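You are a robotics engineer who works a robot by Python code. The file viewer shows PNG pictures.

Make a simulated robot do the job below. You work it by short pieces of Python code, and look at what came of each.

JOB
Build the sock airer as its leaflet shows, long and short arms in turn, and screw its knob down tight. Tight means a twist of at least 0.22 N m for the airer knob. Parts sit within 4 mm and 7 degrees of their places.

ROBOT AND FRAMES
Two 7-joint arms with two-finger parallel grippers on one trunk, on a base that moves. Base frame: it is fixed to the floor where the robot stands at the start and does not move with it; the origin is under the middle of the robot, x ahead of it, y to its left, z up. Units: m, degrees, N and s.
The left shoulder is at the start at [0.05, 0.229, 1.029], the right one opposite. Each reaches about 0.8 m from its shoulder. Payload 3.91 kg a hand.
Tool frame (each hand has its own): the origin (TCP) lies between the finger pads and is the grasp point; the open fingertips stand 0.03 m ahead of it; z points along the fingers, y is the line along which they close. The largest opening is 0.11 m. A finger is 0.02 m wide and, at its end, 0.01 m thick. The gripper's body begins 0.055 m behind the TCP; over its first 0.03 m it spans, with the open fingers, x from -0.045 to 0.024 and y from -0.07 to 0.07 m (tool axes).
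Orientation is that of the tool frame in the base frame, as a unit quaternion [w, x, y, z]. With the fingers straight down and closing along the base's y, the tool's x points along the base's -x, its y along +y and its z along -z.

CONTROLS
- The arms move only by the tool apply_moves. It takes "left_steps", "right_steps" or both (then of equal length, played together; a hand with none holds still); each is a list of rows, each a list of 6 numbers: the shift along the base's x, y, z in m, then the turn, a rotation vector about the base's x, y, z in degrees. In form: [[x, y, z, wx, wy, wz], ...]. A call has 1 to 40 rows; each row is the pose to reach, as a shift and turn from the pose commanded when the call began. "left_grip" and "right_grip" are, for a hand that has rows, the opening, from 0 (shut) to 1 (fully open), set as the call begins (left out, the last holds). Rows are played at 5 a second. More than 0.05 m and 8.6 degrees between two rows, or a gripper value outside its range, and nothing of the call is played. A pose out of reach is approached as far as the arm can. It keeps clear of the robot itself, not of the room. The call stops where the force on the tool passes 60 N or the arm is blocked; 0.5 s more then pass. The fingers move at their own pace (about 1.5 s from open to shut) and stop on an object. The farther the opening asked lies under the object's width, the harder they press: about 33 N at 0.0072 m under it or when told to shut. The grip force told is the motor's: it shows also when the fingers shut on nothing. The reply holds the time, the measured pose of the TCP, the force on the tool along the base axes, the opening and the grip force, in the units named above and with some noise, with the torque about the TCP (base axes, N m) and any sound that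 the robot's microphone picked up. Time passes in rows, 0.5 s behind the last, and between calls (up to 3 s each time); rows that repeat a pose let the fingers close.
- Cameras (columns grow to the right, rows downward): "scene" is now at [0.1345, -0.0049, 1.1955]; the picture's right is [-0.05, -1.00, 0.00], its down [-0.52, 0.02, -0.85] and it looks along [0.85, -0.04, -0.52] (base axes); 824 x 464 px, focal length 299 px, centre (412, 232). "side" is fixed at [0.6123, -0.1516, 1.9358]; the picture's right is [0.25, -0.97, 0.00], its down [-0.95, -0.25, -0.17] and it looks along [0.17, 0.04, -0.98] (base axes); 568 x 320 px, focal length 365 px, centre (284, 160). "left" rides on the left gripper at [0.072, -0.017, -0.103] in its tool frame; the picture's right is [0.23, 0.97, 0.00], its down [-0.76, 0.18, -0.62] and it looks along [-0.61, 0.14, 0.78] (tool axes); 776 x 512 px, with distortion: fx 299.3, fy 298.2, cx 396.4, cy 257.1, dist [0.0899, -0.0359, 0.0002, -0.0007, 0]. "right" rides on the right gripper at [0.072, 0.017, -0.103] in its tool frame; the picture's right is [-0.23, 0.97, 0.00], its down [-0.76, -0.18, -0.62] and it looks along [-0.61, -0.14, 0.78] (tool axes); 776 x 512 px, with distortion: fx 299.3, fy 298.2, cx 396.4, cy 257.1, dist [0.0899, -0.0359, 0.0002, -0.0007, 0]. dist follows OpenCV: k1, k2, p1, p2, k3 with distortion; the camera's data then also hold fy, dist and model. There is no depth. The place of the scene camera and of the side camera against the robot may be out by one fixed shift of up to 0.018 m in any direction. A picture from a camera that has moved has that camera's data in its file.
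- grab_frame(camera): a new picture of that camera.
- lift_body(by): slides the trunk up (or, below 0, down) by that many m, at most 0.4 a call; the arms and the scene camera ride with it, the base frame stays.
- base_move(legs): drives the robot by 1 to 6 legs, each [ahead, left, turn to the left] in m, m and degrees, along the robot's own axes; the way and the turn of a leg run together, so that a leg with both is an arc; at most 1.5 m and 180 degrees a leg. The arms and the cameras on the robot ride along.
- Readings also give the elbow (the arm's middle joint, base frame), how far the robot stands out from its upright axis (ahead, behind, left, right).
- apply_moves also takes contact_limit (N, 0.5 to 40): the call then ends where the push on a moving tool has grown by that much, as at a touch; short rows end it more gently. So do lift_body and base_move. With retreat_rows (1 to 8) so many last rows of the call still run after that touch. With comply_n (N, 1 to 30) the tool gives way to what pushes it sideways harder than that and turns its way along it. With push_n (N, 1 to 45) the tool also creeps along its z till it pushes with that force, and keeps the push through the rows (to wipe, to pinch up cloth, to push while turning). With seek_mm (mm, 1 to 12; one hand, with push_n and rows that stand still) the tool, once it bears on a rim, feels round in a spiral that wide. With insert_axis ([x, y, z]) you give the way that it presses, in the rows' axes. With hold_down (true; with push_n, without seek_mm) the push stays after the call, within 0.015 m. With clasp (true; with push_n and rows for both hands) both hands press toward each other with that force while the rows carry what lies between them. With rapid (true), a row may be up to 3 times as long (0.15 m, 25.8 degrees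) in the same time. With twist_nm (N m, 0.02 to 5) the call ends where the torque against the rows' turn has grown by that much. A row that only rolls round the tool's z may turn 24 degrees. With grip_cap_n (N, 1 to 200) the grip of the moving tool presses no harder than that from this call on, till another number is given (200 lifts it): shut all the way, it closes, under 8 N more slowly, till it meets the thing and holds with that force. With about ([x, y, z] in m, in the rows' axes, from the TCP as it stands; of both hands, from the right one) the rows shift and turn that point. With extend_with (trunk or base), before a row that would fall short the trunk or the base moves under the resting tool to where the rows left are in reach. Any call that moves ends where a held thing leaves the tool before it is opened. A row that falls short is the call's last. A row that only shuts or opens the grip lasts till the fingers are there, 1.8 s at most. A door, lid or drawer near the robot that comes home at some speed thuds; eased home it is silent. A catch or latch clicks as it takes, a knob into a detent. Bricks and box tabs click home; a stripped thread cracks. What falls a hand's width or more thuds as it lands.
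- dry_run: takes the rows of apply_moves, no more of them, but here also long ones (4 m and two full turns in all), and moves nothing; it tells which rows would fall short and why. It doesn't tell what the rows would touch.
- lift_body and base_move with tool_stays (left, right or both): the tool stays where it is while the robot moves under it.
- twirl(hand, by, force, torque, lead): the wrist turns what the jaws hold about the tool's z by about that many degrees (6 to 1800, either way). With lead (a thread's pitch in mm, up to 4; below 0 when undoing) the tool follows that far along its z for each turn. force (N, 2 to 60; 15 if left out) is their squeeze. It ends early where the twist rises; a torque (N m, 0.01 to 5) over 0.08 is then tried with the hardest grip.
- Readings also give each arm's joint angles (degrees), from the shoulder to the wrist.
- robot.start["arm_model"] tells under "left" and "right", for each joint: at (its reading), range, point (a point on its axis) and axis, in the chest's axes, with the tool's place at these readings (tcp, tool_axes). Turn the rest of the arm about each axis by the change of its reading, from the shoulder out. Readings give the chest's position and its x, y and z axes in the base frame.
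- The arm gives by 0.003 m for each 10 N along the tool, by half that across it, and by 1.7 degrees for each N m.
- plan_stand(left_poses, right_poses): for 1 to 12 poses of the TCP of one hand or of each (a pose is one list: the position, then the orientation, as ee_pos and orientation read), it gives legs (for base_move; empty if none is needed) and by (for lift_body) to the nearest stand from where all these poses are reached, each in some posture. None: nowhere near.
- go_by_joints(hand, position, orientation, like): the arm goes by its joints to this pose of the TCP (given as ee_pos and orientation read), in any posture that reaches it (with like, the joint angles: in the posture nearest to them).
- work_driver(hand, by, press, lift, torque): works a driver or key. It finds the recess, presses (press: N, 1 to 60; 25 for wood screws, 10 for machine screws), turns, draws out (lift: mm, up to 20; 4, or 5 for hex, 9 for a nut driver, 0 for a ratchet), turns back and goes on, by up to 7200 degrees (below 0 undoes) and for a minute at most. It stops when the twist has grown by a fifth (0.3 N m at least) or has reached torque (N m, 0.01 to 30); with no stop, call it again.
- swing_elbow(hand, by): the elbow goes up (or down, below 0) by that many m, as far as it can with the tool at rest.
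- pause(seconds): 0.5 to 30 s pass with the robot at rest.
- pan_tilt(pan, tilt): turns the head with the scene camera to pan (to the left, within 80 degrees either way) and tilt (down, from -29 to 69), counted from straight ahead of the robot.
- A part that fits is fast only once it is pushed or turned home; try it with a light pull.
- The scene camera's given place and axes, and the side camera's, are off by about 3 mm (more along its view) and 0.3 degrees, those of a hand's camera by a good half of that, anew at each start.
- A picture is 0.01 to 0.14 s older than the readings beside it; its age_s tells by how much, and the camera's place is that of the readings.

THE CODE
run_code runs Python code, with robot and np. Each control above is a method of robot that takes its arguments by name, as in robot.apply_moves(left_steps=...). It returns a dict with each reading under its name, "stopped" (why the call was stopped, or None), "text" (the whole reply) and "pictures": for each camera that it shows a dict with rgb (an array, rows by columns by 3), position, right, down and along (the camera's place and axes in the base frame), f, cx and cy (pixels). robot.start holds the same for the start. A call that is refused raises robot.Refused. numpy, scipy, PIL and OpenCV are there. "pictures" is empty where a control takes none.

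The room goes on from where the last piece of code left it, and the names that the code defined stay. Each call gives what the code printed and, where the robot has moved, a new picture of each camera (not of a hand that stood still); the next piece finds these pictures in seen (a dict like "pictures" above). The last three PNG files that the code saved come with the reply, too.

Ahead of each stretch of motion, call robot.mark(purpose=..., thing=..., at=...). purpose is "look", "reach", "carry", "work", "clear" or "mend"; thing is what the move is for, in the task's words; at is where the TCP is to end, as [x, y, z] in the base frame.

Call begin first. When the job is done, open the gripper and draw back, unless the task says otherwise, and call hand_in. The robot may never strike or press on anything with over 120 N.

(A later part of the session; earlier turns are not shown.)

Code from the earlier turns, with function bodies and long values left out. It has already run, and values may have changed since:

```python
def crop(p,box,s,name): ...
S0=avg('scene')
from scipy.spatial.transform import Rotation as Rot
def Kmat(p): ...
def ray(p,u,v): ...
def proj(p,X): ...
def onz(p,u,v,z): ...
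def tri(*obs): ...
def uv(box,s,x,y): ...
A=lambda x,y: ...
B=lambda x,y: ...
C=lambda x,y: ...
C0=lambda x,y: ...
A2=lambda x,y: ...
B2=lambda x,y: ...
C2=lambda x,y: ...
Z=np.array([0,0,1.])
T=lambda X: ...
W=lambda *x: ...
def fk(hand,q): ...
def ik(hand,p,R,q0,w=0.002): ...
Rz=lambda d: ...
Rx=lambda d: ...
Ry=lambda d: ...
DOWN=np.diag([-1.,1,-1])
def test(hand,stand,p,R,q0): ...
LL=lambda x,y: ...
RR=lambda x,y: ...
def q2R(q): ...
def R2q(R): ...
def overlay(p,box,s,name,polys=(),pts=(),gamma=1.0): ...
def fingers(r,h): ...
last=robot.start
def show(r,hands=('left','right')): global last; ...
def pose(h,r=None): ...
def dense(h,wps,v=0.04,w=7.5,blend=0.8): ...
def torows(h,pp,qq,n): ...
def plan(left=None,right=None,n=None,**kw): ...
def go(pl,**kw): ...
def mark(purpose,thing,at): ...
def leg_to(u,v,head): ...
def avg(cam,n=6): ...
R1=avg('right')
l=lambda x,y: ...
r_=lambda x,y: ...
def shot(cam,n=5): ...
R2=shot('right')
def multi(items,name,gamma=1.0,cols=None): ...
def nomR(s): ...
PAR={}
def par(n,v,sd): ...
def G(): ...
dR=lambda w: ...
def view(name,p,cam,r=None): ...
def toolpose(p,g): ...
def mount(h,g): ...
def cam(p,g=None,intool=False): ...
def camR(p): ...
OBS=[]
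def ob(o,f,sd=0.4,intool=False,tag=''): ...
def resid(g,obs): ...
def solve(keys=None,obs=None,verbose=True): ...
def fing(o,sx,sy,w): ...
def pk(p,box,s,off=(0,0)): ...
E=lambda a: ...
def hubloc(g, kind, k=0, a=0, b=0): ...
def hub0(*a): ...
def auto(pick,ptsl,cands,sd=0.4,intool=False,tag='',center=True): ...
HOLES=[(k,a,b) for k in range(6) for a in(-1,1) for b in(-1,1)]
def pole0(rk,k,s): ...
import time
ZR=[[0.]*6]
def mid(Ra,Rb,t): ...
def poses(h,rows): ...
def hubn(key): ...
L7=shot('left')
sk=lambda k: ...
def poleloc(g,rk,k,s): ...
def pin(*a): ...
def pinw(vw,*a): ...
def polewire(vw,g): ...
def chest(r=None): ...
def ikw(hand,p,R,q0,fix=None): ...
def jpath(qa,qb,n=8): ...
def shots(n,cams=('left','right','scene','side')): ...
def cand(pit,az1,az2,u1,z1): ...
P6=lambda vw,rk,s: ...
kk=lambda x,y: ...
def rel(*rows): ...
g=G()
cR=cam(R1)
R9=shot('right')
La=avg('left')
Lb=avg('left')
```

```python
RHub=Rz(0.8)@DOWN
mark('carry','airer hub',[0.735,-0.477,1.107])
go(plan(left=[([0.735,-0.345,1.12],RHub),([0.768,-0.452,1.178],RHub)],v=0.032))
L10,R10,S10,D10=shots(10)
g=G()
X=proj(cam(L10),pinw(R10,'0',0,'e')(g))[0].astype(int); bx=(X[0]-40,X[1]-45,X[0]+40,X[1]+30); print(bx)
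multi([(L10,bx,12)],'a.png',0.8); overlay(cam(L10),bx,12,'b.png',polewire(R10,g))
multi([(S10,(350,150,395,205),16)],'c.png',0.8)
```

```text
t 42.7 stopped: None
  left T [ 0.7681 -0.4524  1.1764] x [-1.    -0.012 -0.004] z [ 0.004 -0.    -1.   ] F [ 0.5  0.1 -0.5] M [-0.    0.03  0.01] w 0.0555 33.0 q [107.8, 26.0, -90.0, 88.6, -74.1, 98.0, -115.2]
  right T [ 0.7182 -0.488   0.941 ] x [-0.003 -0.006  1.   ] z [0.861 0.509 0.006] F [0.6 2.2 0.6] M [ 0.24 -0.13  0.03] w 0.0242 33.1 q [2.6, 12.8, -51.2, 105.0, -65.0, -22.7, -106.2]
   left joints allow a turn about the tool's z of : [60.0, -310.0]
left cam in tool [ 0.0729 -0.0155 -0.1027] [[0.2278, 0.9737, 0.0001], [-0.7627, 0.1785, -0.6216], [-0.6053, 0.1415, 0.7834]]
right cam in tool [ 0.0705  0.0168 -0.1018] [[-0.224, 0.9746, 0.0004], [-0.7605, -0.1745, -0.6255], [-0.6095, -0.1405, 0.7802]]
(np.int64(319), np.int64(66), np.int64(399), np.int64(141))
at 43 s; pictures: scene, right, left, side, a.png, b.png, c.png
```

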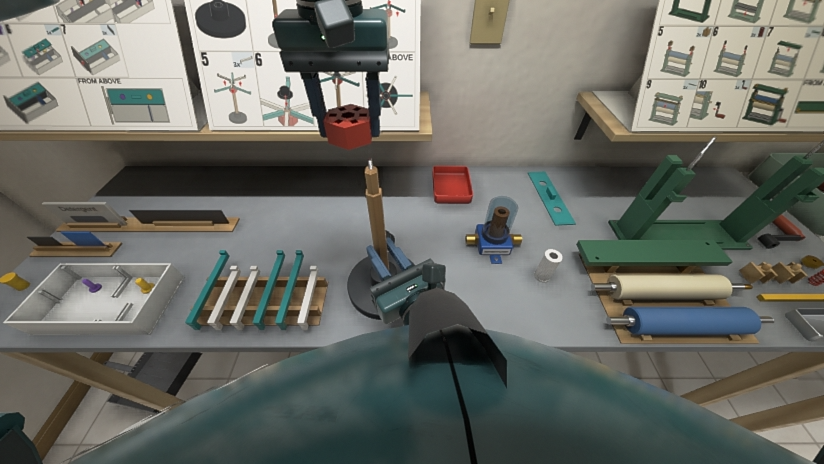

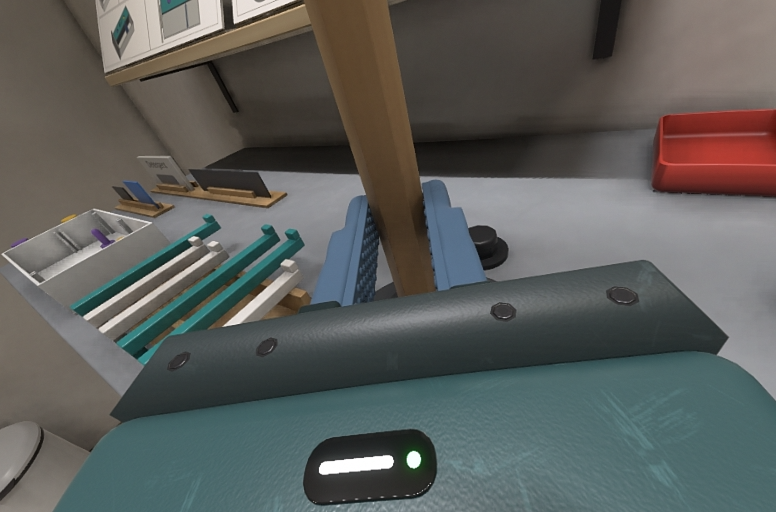

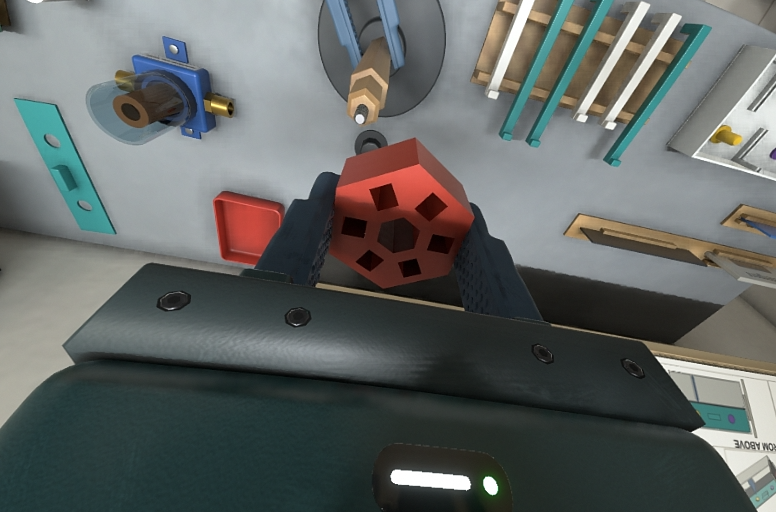

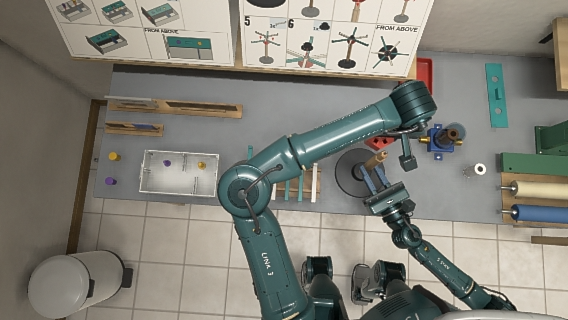

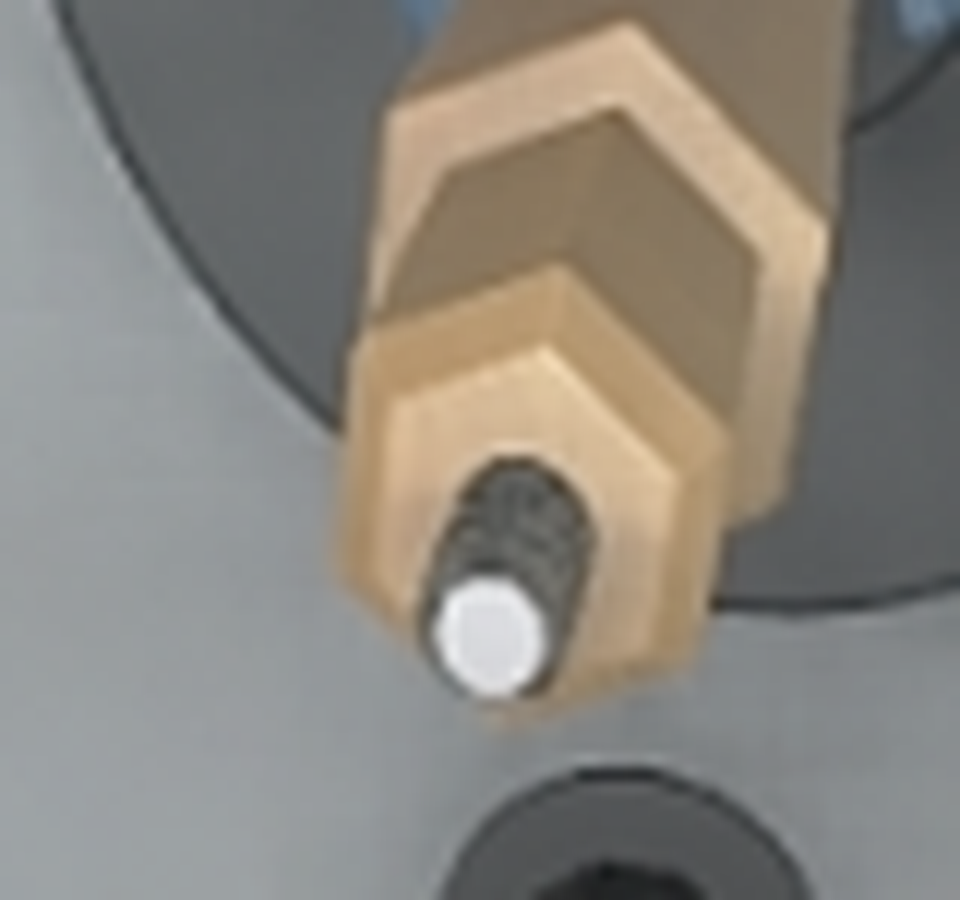

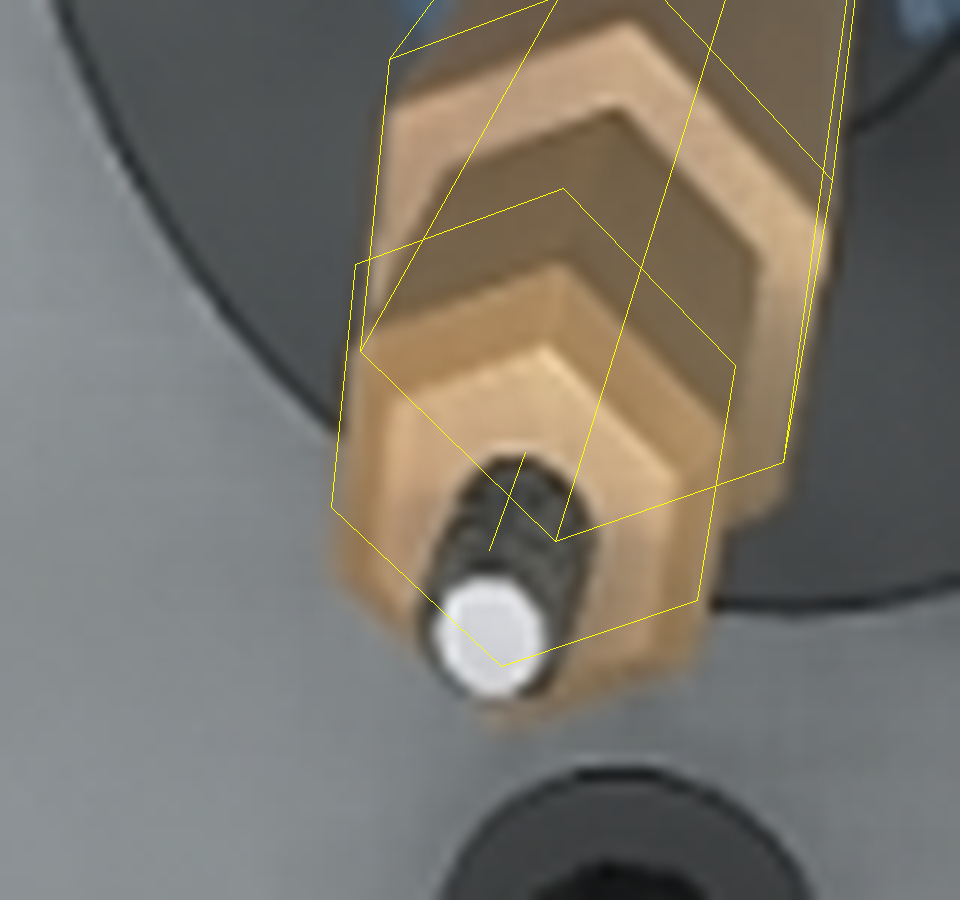

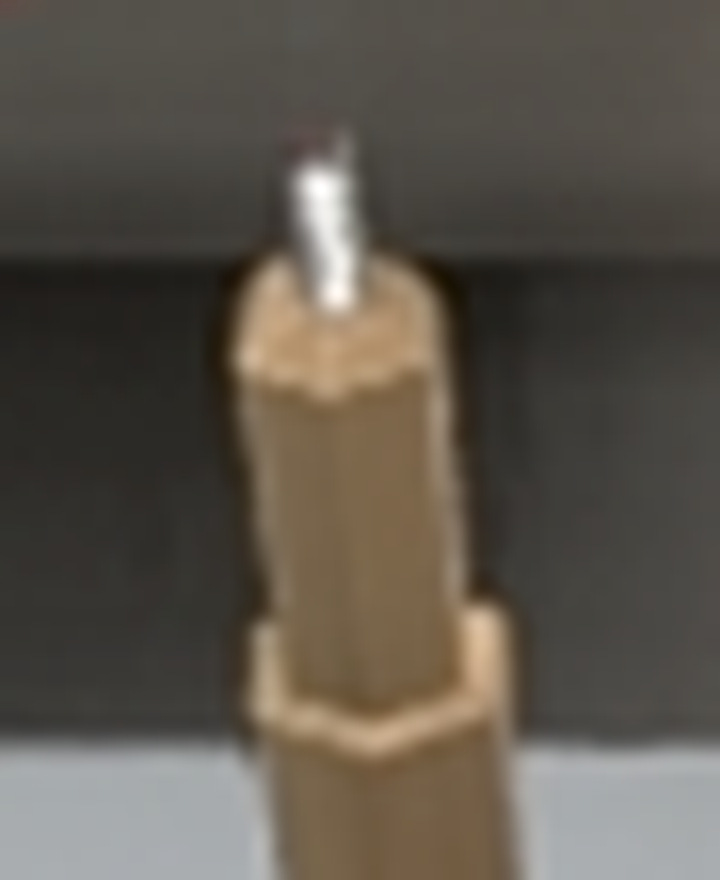

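```python
multi([(L10,(320,125,490,300),6)],'a.png',0.8)
```

```text
at 43 s; pictures: a.png
```

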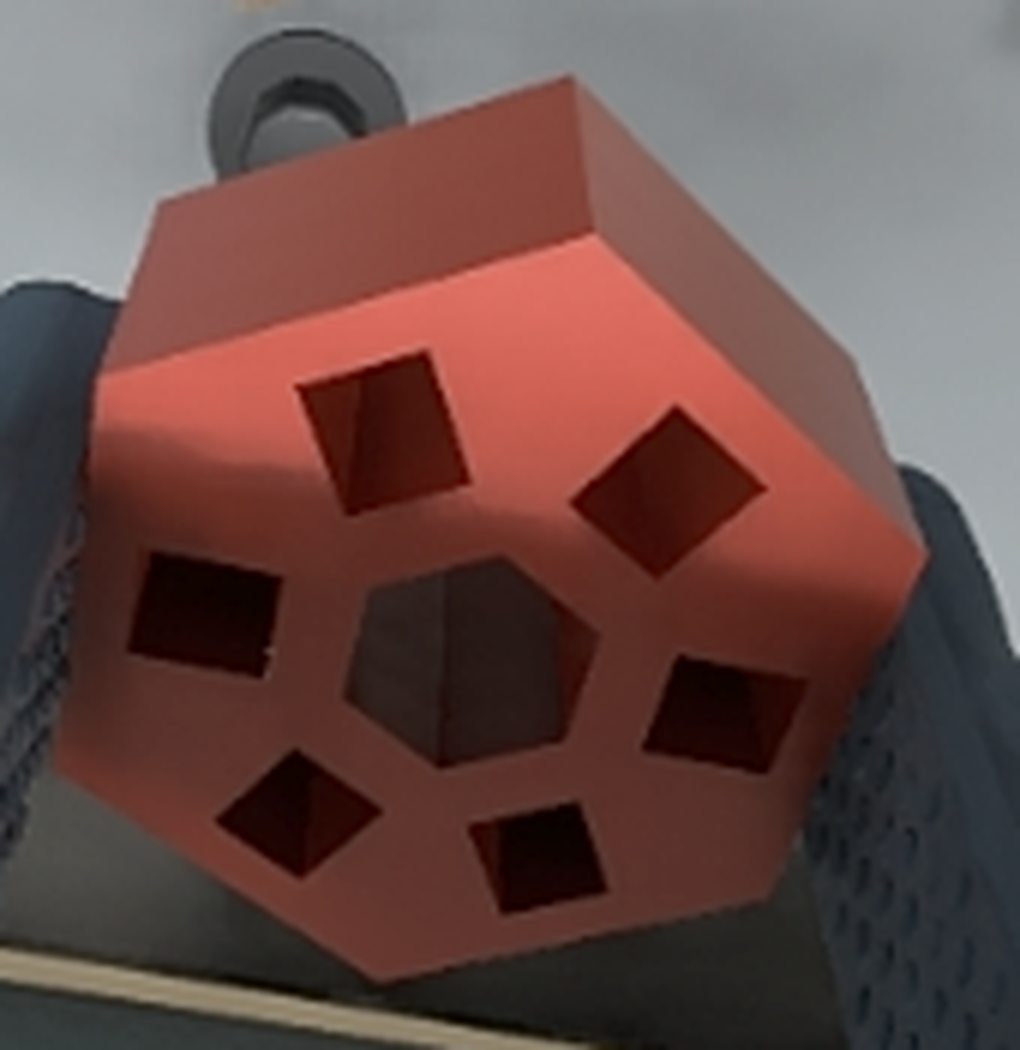

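```python
par('holeb',0.0045,0.002)
def hubloc(g,kind,k=0,a=0,b=0):
    R,h,rb,rh,hh=g['hubdim']
    if kind=='c': return np.zeros(3)
    if kind=='cb': return -h*Z
    if kind=='top': return R*E(60*k)
    if kind=='bot': return R*E(60*k)-h*Z
    if kind=='bore': return rb*E(60*k)
    if kind=='hole': return (rh+a*hh)*E(60*k+30)+b*g['holeb']*E(60*k+120)
par('hin',[0,0,0.005,0,0,0],np.array([.003,.0002,.001,.3,.5,.3]))
hin=lambda *a:(lambda g:g['hin'][:3]+dR(g['hin'][3:])@DOWN@hubloc(g,*a))
f=pk(L10,(320,125),6)
auto(f,[(594,231),(930,553),(766,898),(381,986),(53,768),(98,380)],[hin('top',k) for k in range(6)],0.3,True,'hubtop',False)
auto(f,[(572,73),(160,205),(850,355)],[hin('bot',k) for k in range(6)],0.4,True,'hubbot',False)
auto(f,[(294,386),(428,348),(473,483),(348,517),(676,402),(768,488),(657,581),(569,502),(677,654),(810,682),(768,776),(640,749),(580,799),(609,893),(502,917),(467,827),(298,746),(385,811),(301,883),(214,820),(148,548),(284,577),(263,680),(126,651)],[hin('hole',*x) for x in HOLES],0.3,True,'hole',False)
par('p10',[0.738,-0.478,1.0714,0,0,0.7],np.array([.005,.005,.0012,.6,.6,2]))
def polew(key,*a): return lambda g:g[key][:3]+poleloc(g,*a)@dR(g[key][3:]).T
PW6=lambda key,rk,s:[(lambda k:lambda g:polew(key,rk,k,s)(g)[0])(k) for k in range(6)]
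f=pk(L10,(319,66),12)
auto(f,[(390,108),(628,15),(830,228),(785,505)],PW6('p10','R','s'),0.4,tag='sh',center=False)
auto(f,[(447,169),(618,104),(762,259)],PW6('p10','r','s'),0.4,tag='sh',center=False)
auto(f,[(356,337),(560,261),(733,440),(692,677),(503,735),(333,575)],PW6('p10','r','c'),0.5,tag='ch',center=False)
ob(f(490,637),polew('p10','0',0,'e'),0.3,tag='stud')
f=pk(S10,(350,150),16); ob(f(319,146),polew('p10','0',0,'e'),0.6,tag='stud')
auto(f,[(250,712),(368,760),(505,705)],PW6('p10','R','s'),0.5,tag='sh',center=False)
solve(); g=G()
pt,Rt=toolpose(L10,g); hb=pt+Rt@hin('cb')(g); tp=polew('p10','0',0,'c')(g)[0]
print('tool',pt,pose('left')[0],'hub bottom',hb,'pole top',tp,'d',tp-hb)
print(np.degrees(Rot.from_matrix(Rt@dR(g['hin'][3:])@DOWN).as_rotvec()))
```

```text
rms 0.71 [('L3', 'hole', array([-1.2, -0.2])), ('L10', 'hole', array([-1. , -0.1]))]
m_left [-0.0018 -0.0006  0.0009 -0.142  -0.0384 -0.0118] +- [0.0003 0.0003 0.0006 0.0822 0.0916 0.0689]
m_right [-0.0007 -0.0016 -0.0013  0.022   0.0659 -0.04  ] +- [0.0004 0.0003 0.0006 0.1052 0.1305 0.065 ]
m_scene [-0.0007  0.0011 -0.0016 -0.3357  0.0342 -0.2989] +- [0.0025 0.0026 0.0032 0.1981 0.1639 0.1532]
m_side [ 0.0007 -0.0004  0.0001 -0.0225  0.0987 -0.0134] +- [0.0026 0.0026 0.0035 0.19   0.1883 0.1541]
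shift [-0.0094  0.0061 -0.0129] +- [0.0027 0.0027 0.0033]
pad [0.0096 0.0008 0.03  ] +- [0.0001 0.0002 0.0004]
zt [0.8177] +- [0.0009]
hub [ 0.8203  0.0491 11.8246] +- [0.0006 0.0006 0.1426]
hubdim [0.0326 0.0308 0.0096 0.0191 0.0049] +- [0.0002 0.0003 0.0001 0.0001 0.    ]
pole [ 0.8388 -0.0692  0.0266] +- [0.0006 0.0007 0.1274]
poledim [0.0126 0.0092 0.2377 0.0363 0.039  0.055 ] +- [0.0001 0.0001 0.001  0.0002 0.004  0.0004]
hubB [ 0.8208  0.0471 12.2285] +- [0.0009 0.0008 0.1392]
hubC [ 0.8175  0.0521 15.5835] +- [0.0009 0.0008 0.1589]
sock [ 0.7338 -0.4773  0.8747  0.9118  0.0129] +- [0.0007 0.0007 0.0013 0.2802 0.0001]
pin [ 0.1305 -0.0001  0.0206  0.4553 -0.1239 -0.0156] +- [0.0009 0.0002 0.0007 0.3691 0.152  0.0787]
holeb [0.0044] +- [0.]
hin [-0.0005 -0.0001  0.005  -0.1804 -0.1121  0.0936] +- [0.0003 0.0001 0.0006 0.1521 0.1723 0.0986]
p10 [ 0.7375 -0.4775  1.0716 -0.0696  0.7722  1.1258] +- [0.0007 0.0006 0.001  0.1957 0.2321 0.4075]
tool [ 0.7678 -0.4516  1.1763] [ 0.7681 -0.4524  1.1764] hub bottom [ 0.7685 -0.4516  1.1405] pole top [ 0.738  -0.4775  1.108 ] d [-0.0304 -0.0259 -0.0325]
[ 0.1547 -0.3314  0.6198]
at 43 s; pictures: none, as the robot has not moved
```

```python
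p0,R0_=pose('left'); Rg=dR([-0.1,0.7,0.4])@R0_
pg=p0+[-0.0304+0.0004,-0.0259+0.0004,0]
go(plan(left=[(pg-[0,0,0.003],Rg,0.018),(pg-[0,0,0.021],Rg,0.008)]))
p1,R1_=pose('left'); print('err',p1-pg)
S11=avg('scene'); multi([(S11,(320,100,430,210),8)],'a.png',0.8)
```

```text
t 44.4 stopped: None
  left T [ 0.7356 -0.4755  1.1561] x [-1.    -0.02   0.008] z [-0.008  0.001 -1.   ] F [ 0.7 -0.   0.5] M [ 0.01 -0.01  0.04] w 0.0555 33.0 q [107.1, 24.7, -91.0, 95.2, -73.6, 94.8, -107.4]
  right T [ 0.7182 -0.488   0.941 ] x [-0.003 -0.005  1.   ] z [0.86  0.51  0.005] F [0.4 2.4 1.5] M [ 0.28 -0.04  0.01] w 0.0242 32.8 q [2.5, 12.8, -51.2, 105.0, -65.0, -22.6, -106.2]
   left joints allow a turn about the tool's z of : [60.0, -310.0]
err [-0.0025  0.0025 -0.0203]
at 44 s; pictures: scene, left, side, a.png
```

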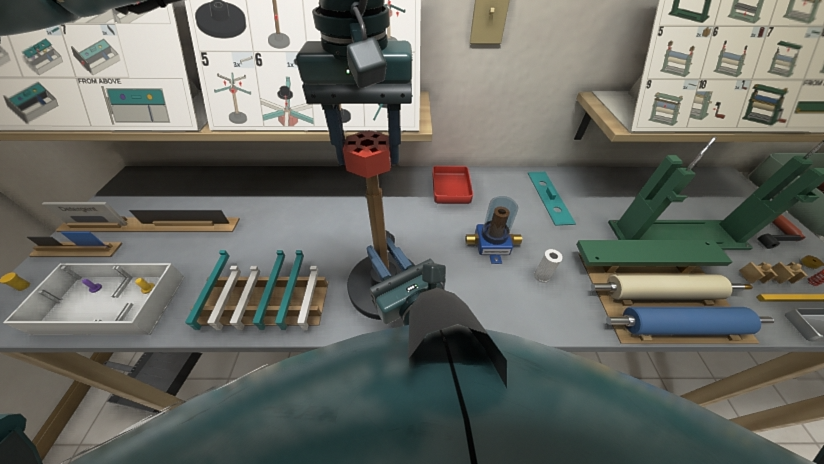

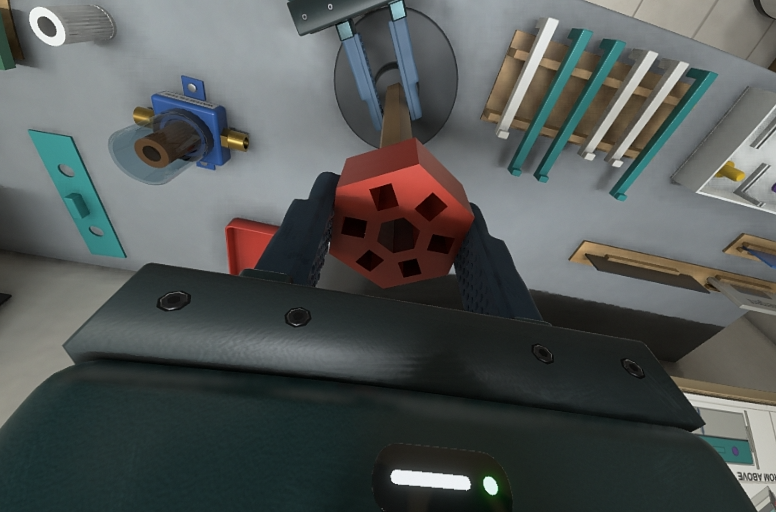

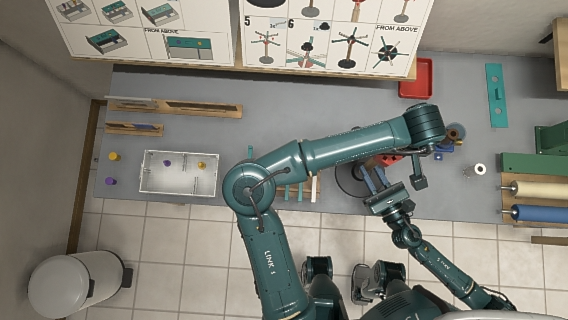

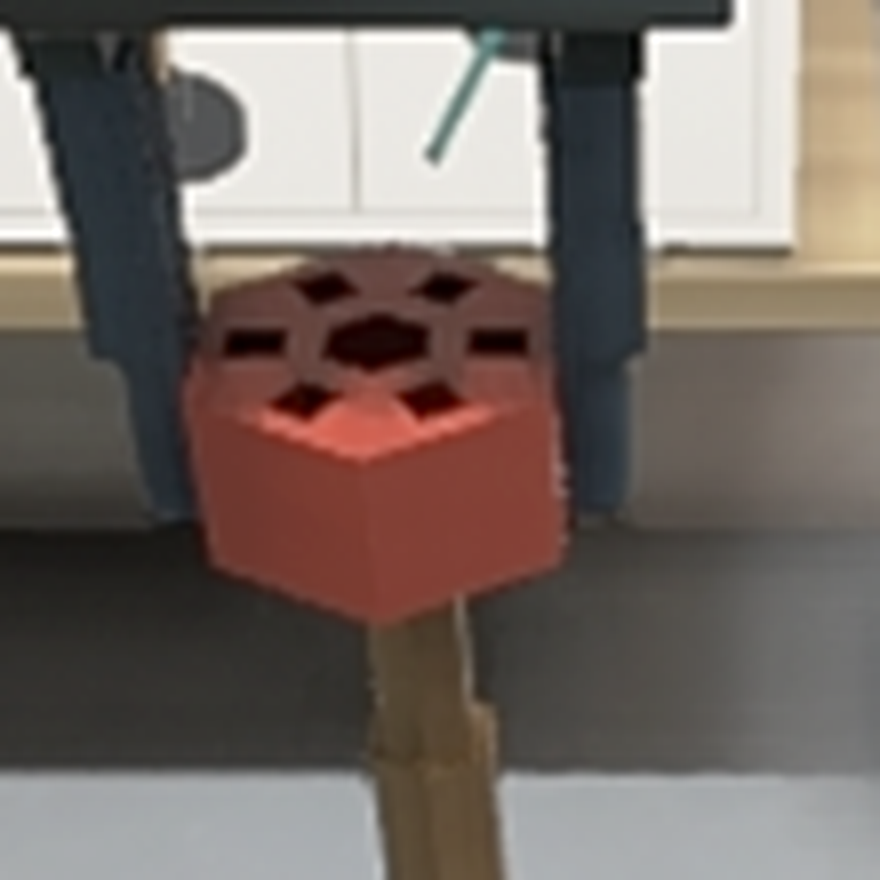

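```python
L11,S11=shots(11,('left','scene'))
f=pk(S11,(320,100),8)
def hinw(vw,*a):
    def f(g):
        pt,Rt=toolpose(vw,g); return pt+Rt@hin(*a)(g)
    return f
ob(f(376,343),hinw(L11,'c'),0.3,tag='hc')
auto(f,[(254,343),(324,288),(446,288),(498,342),(431,401),(302,401)],[hinw(L11,'hole',k,0,0) for k in range(6)],0.3,tag='hole')
multi([(S10,(320,100,380,160),12),(L11,(360,60,430,150),8)],'a.png',0.8)
g=G(); print('before',hinw(L11,'cb')(g)-polew('p10','0',0,'c')(g)[0])
solve(['v_L11','v_S11'],[o for o in OBS if o[0]['name']=='S11'],2)
g=G(); print('after',hinw(L11,'cb')(g)-polew('p10','0',0,'c')(g)[0])
print((proj(cam(S10),hinw(L10,'c')(g))+.5-[320,100])*12)
```

```text
left cam in tool [ 0.0708 -0.0188 -0.1013] [[0.2282, 0.9736, 0.001], [-0.7603, 0.1788, -0.6245], [-0.6082, 0.1417, 0.7811]]
before [-0.0011  0.0012  0.0117]
rms 0.42 []
v_L11 [ 0.0001  0.0001  0.0002  0.0016  0.0108 -0.0067] +- [0.0006 0.0005 0.0006 0.0991 0.0994 0.0988]
v_S11 [-0.0002 -0.0002 -0.0003 -0.0162  0.028  -0.0068] +- [0.0007 0.0006 0.0007 0.0948 0.0838 0.0868]
after [-0.001   0.0013  0.0119]
[[339.5991 184.7569]]
at 44 s; pictures: a.png
```

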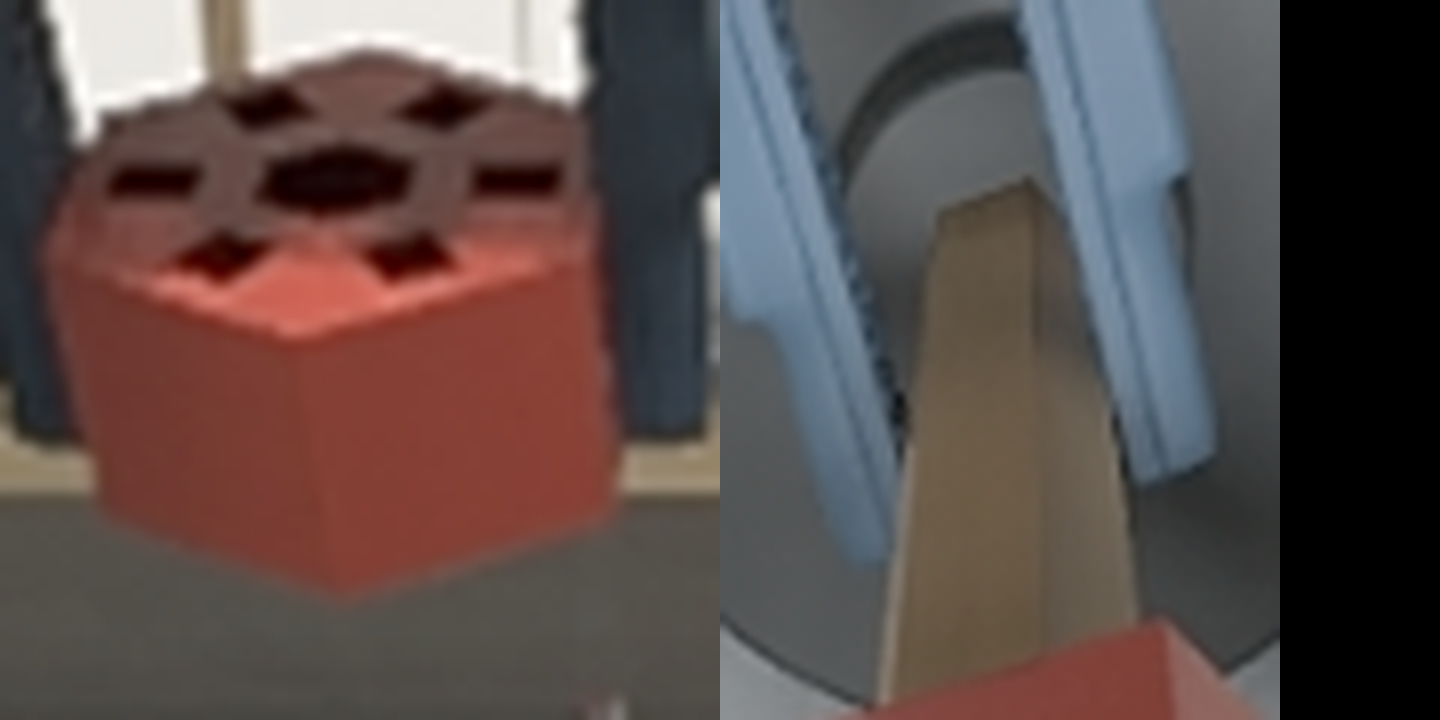

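```python
rows=rel([0.0006,-0.0008,-0.002],[0.0009,-0.0011,-0.005],*[[0.0009-max(0,z-0.012)*0.01,-0.0011,-z] for z in np.arange(0.008,0.058,0.004)])
go(dict(left_steps=rows),contact_limit=6)
L12,S12=shots(12,('left','scene'))
g=G(); print(hinw(L12,'cb')(g)-polew('p10','0',0,'s')(g)[0])
multi([(S12,(320,130,430,240),6),(L12,(320,125,490,300),3.8)],'a.png',0.8)
```

```text
t 48.0 stopped: stopped in row 15 (left hand): the force on the tool changed by as much as was asked; the commanded pose now lies on the row's line, as far along as the tool got
  left T [ 0.7383 -0.4795  1.1068] x [-1.    -0.02   0.008] z [-0.008  0.001 -1.   ] F [-0.1  0.   0.4] M [0.   0.02 0.01] w 0.0555 32.4 q [102.3, 25.1, -93.5, 97.4, -78.4, 90.3, -106.4]
  right T [ 0.7182 -0.4881  0.9411] x [ 0.002 -0.001  1.   ] z [ 0.861  0.508 -0.001] F [ 1.2 -0.6 -1. ] M [ 0.14  0.03 -0.01] w 0.0242 32.9 q [2.8, 13.0, -51.6, 105.1, -64.0, -23.2, -106.9]
   left joints allow a turn about the tool's z of : [60.0, -300.0]
   stopped in row 15 (left hand) : the force on the tool changed by as much as was asked; the commanded pose now lies on the row's line, as far along as the tool got
left cam in tool [ 0.0743 -0.0159 -0.1028] [[0.2275, 0.9738, 0.0014], [-0.7605, 0.1786, -0.6242], [-0.6081, 0.1409, 0.7812]]
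[ 0.0003 -0.0015 -0.0004]
at 48 s; pictures: scene, right, left, side, a.png
```

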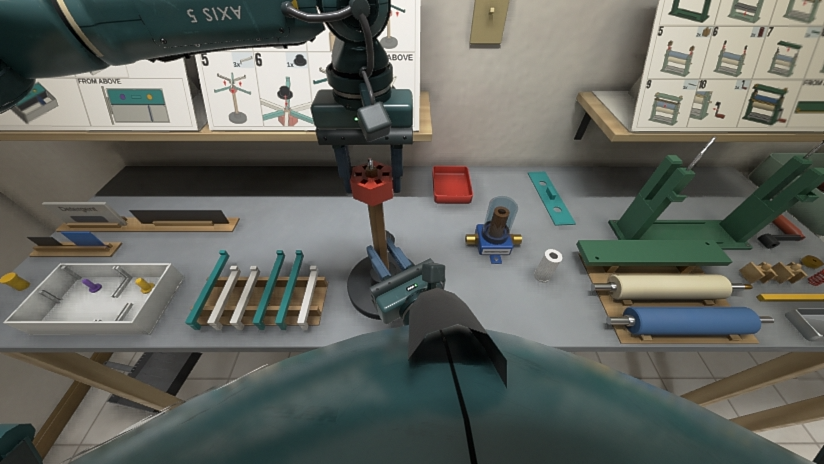

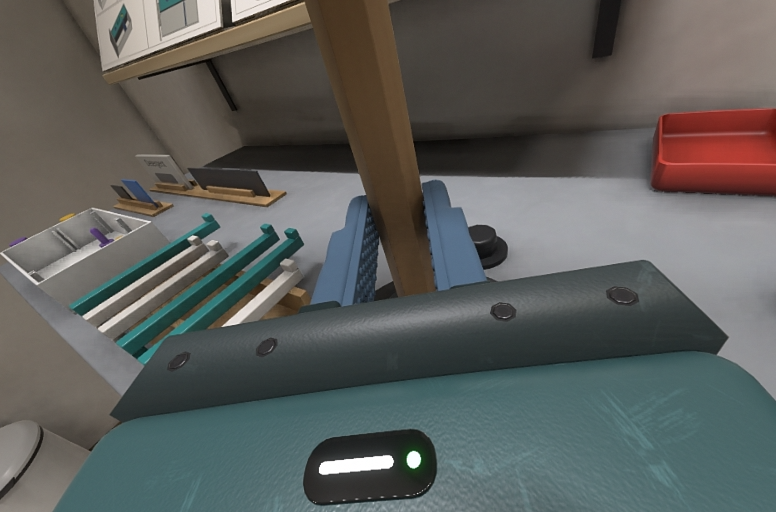

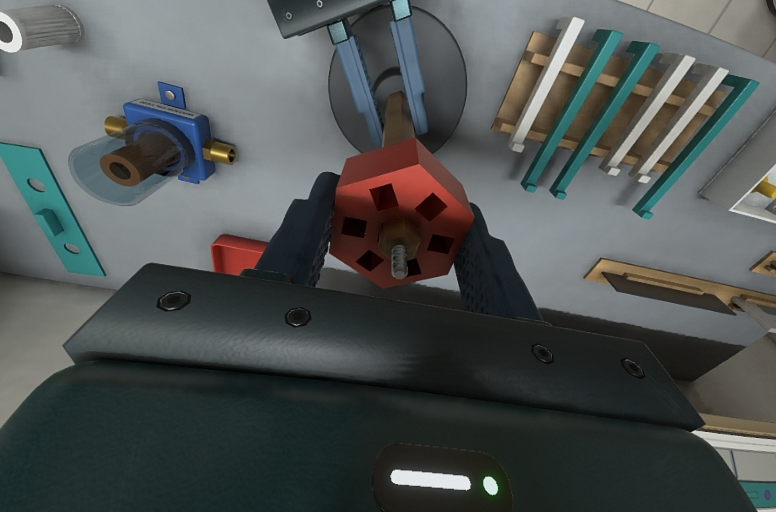

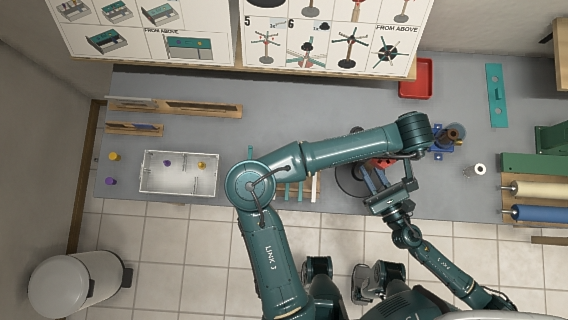

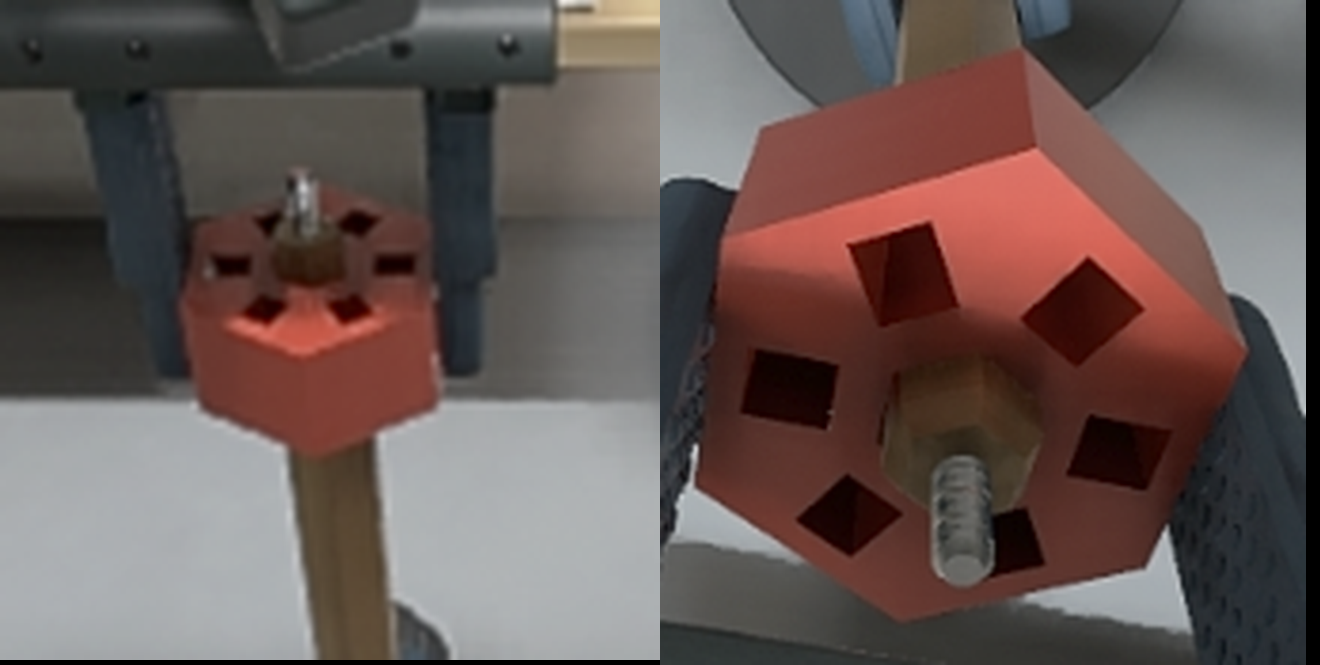

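```python
multi([(L7,(490,5,700,125),6.5)],'a.png',0.9)
multi([(R2,(0,140,240,335),5.5)],'b.png',0.8)
multi([(S10,(180,290,330,340),9),(S0,(395,215,505,252),12)],'c.png',0.9,1)
```

```text
at 48 s; pictures: a.png, b.png, c.png
```

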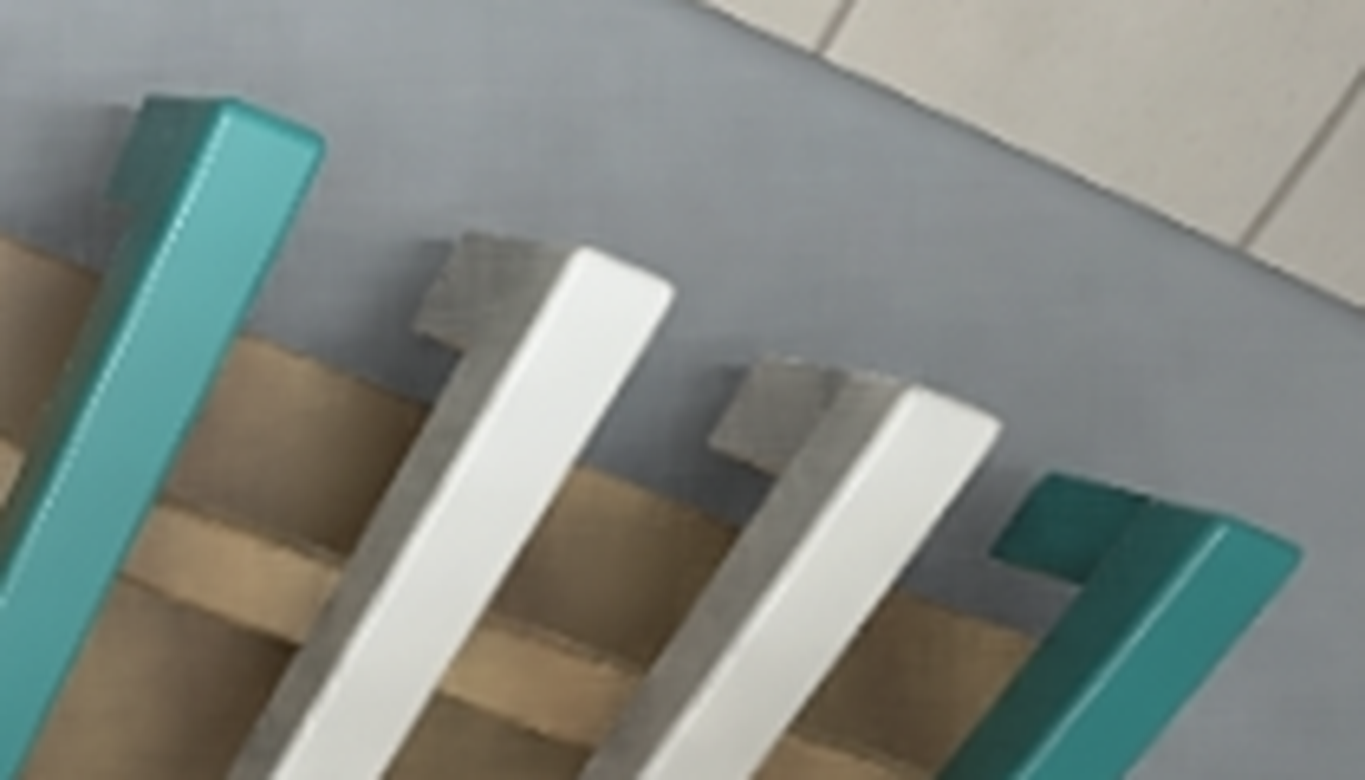

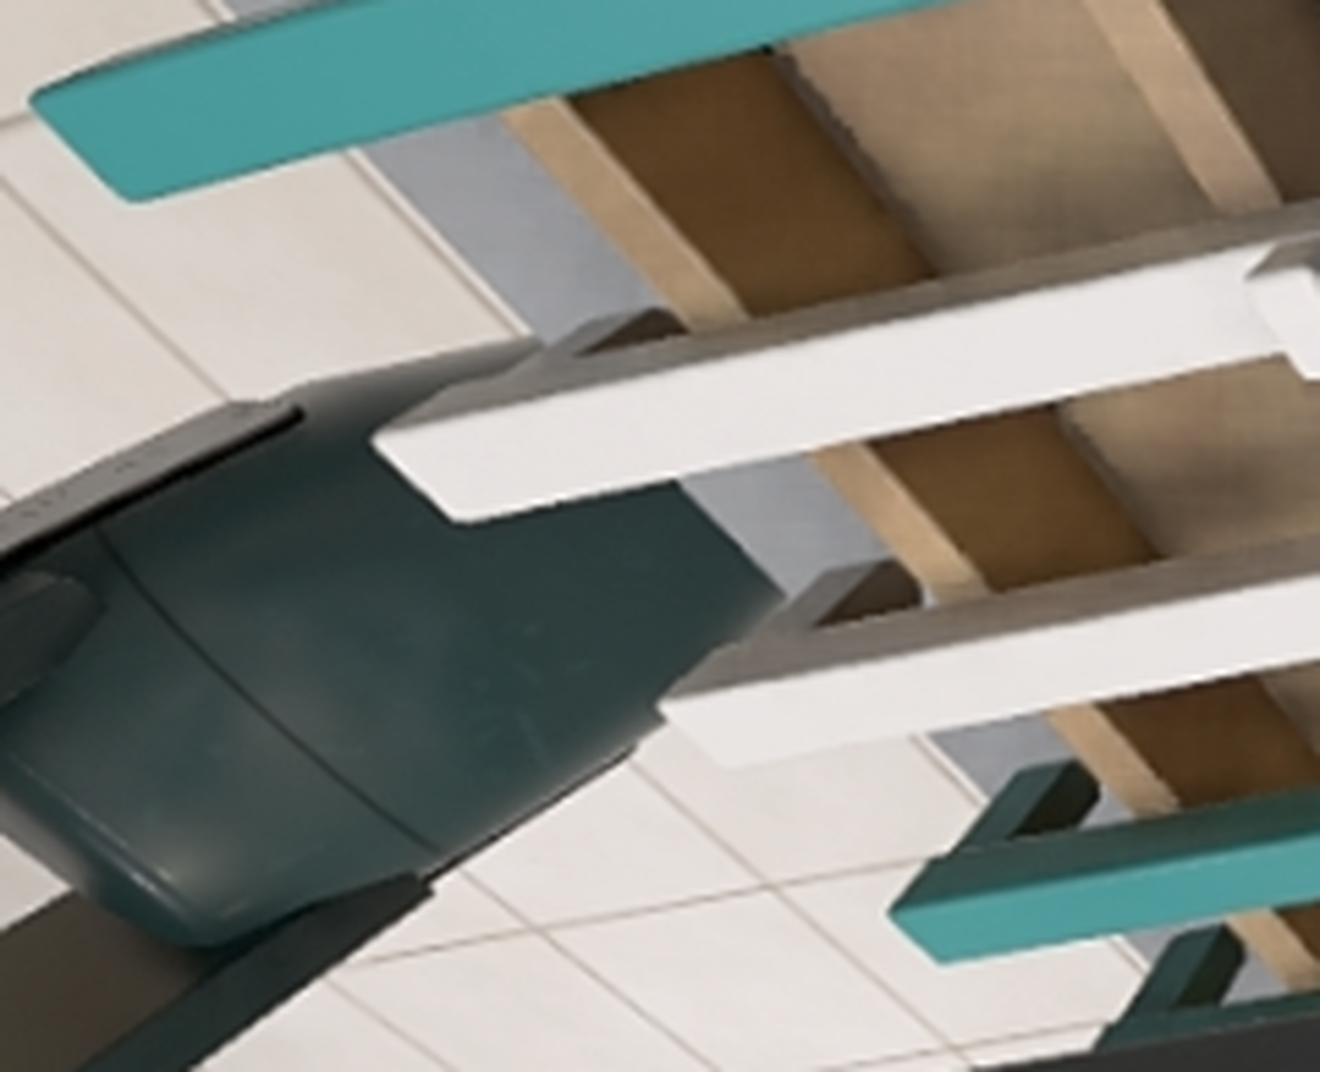

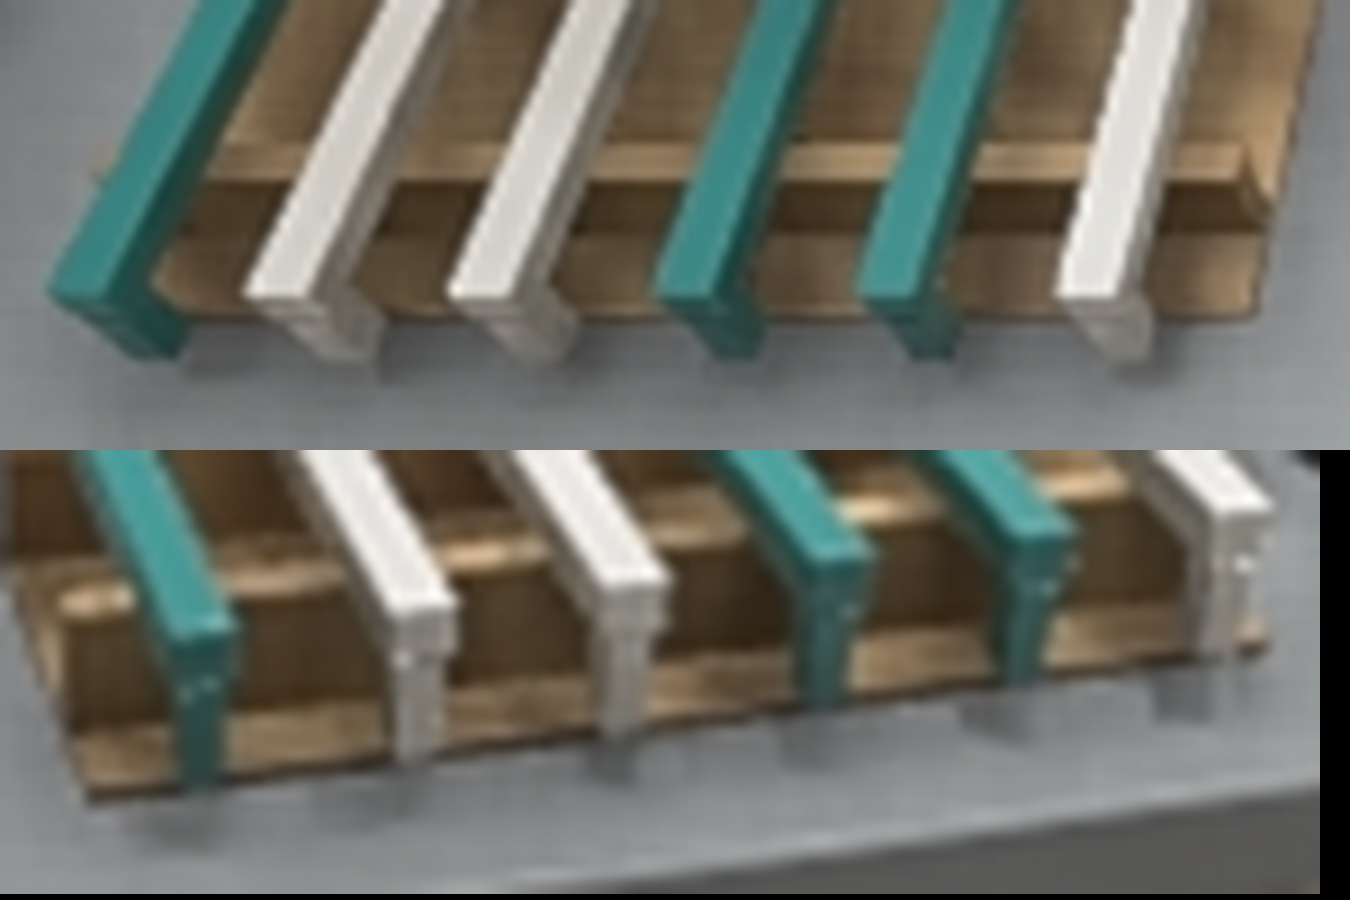

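```python
par('za',0.862,0.005); par('armdim',[0.0055,0.010,0.0,0.009,0.004,0.022],np.array([.002,.002,.0006,.001,.0004,.005]))
for i in range(6): par('arm%d'%i,[0.6336,-0.1451-0.0388*i,0],np.array([.002,.002,.4]))
def armloc(g,kind,a=0,b=0):  # origin: top face, root end; x toward the tip
    w,h,x0,x1,pw,pl_=g['armdim']
    if kind=='t': return np.array([a,b*w,0.])
    if kind=='b': return np.array([a,b*w,-h])
    if kind=='pt': return np.array([x0+(x1-x0)*a,b*pw,-h])
    if kind=='pb': return np.array([x0+(x1-x0)*a,b*pw,-h-pl_])
def armw(i,*a): return lambda g:np.array([g['arm%d'%i][0],g['arm%d'%i][1],g['za']])+Rz(g['arm%d'%i][2])@armloc(g,*a)
def line(f1,f2): return lambda g:np.array([f1(g),f2(g)])
f=pk(L7,(490,5),6.5)
for i,(a,b,c_,d) in {3:[(227,94),(331,139),(146,95),(108,193)],2:[(577,241),(679,286),(465,231),(413,326)],1:[(912,382),(1006,422),(757,356),(706,442)],0:[(1226,513),(1306,547),(1050,472),(989,553)]}.items():
    ob(f(*a),armw(i,'t',0,-1),0.4,tag='a');ob(f(*b),armw(i,'t',0,1),0.4,tag='a');ob(f(*c_),armw(i,'pb',0,-1),0.5,tag='pg');ob(f(*d),armw(i,'pb',1,-1),0.5,tag='pg')
for i,q in [(2,(229,776)),(2,(462,355)),(1,(578,776)),(1,(780,475)),(0,(937,776)),(0,(1083,585))]: ob(f(*q),line(armw(i,'b',0,-1),armw(i,'b',0.1,-1)),0.4,tag='ab')
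f=pk(R2,(0,140),5.5)
for i,(a,b) in {0:[(24,97),(128,208)],1:[(368,438),(458,527)],2:[(654,706),(724,772)],3:[(886,912),(939,968)]}.items():
    ob(f(*a),armw(i,'t',0,1),0.5,tag='a');ob(f(*b),armw(i,'t',0,-1),0.5,tag='a')
for i,(a,b) in {2:[(825,570),(892,556)],3:[(1019,770),(1077,757)],4:[(1176,934),(1225,923)]}.items():
    ob(f(*a),armw(i,'pb',0,1),0.5,tag='pg');ob(f(*b),armw(i,'pb',1,1),0.5,tag='pg')
f=pk(S10,(180,290),9)
for i,x in enumerate((73,271,476,680,884,1085)): ob(f(x,297),armw(i,'t',0,0),0.4,tag='a')
for i,(a,b) in enumerate([((998,191),(887,30)),((909,164),(787,61)),((818,134),(688,90)),((723,103),(591,117)),((625,73),(499,143)),((523,42),(406,168))]):
    if 0<i<5: ob(l(*a),armw(i,'t',0,0),0.5,tag='a');ob(r_(*b),armw(i,'t',0,0),0.5,tag='a')
for i in (0,5):
    OBS[:]=[(o if o[6]!='a%droot'%i else (*o[:3],armw(i,'t',0,0),*o[4:])) for o in OBS]; PAR.pop('p_a%droot'%i,None)
t0=time.time(); solve(); g=G(); print(time.time()-t0)
f=pk(L7,(490,5),6.5); c7=cam(L7)
for q in [(122,573),(160,505),(443,690),(485,622)]: print('rail',onz(c7,*f(*q)[1:],g['za']-g['armdim'][1]))
print(g['p_a0tip'],g['p_a5tip'],g['p_knob'])
```

```text
rms 0.71 [('L3', 'hole', array([-1.2, -0.2])), ('L10', 'hole', array([-1. , -0.1]))]
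m_left [-0.0017 -0.0004  0.001  -0.0778 -0.0572  0.0219] +- [0.0003 0.0002 0.0005 0.0751 0.0878 0.0638]
m_right [-0.0007 -0.0016 -0.0012  0.0257  0.0425 -0.0446] +- [0.0004 0.0003 0.0005 0.1016 0.1075 0.0633]
m_scene [-0.0007  0.0011 -0.0011 -0.2847  0.0439 -0.2998] +- [0.0025 0.0026 0.0031 0.1716 0.137  0.1123]
m_side [ 0.0007 -0.0005 -0.0003 -0.0067  0.1087 -0.0387] +- [0.0026 0.0026 0.0034 0.1883 0.1862 0.1531]
shift [-0.0098  0.0062 -0.0133] +- [0.0026 0.0026 0.0031]
pad [0.0096 0.0008 0.03  ] +- [0.0001 0.0002 0.0004]
zt [0.818] +- [0.0009]
hub [ 0.8201  0.0489 11.8052] +- [0.0005 0.0006 0.1411]
hubdim [0.0325 0.0307 0.0095 0.0191 0.0049] +- [0.0001 0.0003 0.0001 0.0001 0.    ]
pole [ 0.8385 -0.0692 -0.0098] +- [0.0005 0.0007 0.1142]
poledim [0.0126 0.0092 0.2373 0.0363 0.039  0.0549] +- [0.0001 0.0001 0.0009 0.0002 0.004  0.0004]
hubB [ 0.8207  0.0471 12.208 ] +- [0.0009 0.0008 0.1373]
hubC [ 0.8174  0.0521 15.5639] +- [0.0009 0.0008 0.1572]
sock [ 0.7339 -0.4775  0.8748  0.8542  0.0129] +- [0.0006 0.0006 0.0012 0.273  0.0001]
pin [ 0.1304 -0.0001  0.0205  0.454  -0.1224 -0.0178] +- [0.0008 0.0002 0.0007 0.3687 0.1495 0.0779]
holeb [0.0044] +- [0.]
hin [-0.0004 -0.      0.0049 -0.131  -0.1053  0.1229] +- [0.0003 0.0001 0.0005 0.1467 0.1682 0.095 ]
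p10 [ 0.7375 -0.4774  1.0715 -0.1152  0.7842  1.0894] +- [0.0007 0.0005 0.0009 0.1931 0.2276 0.407 ]
za [0.8625] +- [0.0007]
armdim [0.0057 0.0106 0.0001 0.0088 0.0037 0.0204] +- [0.0001 0.0004 0.0002 0.0002 0.0002 0.0005]
arm0 [ 0.6334 -0.1448  0.016 ] +- [0.0005 0.0004 0.367 ]
arm1 [ 0.6335 -0.1839  0.0054] +- [0.0004 0.0004 0.3392]
arm2 [ 0.6335 -0.2229  0.0593] +- [0.0004 0.0004 0.3084]
arm3 [ 0.6335 -0.2618 -0.0788] +- [0.0004 0.0004 0.3748]
arm4 [ 0.6337 -0.3004  0.0032] +- [0.0005 0.0005 0.3978]
arm5 [ 0.6336 -0.3394  0.    ] +- [0.0005 0.0005 0.4   ]
39.1941020488739
rail [ 0.6713 -0.2517  0.8519]
rail [ 0.6645 -0.2513  0.8519]
rail [ 0.6713 -0.2104  0.8519]
rail [ 0.6641 -0.2104  0.8519]
[ 0.7839 -0.1445  0.871 ] [ 0.7443 -0.3398  0.8718] [ 0.8536 -0.4677  0.8425]
at 48 s; pictures: none, as the robot has not moved
```

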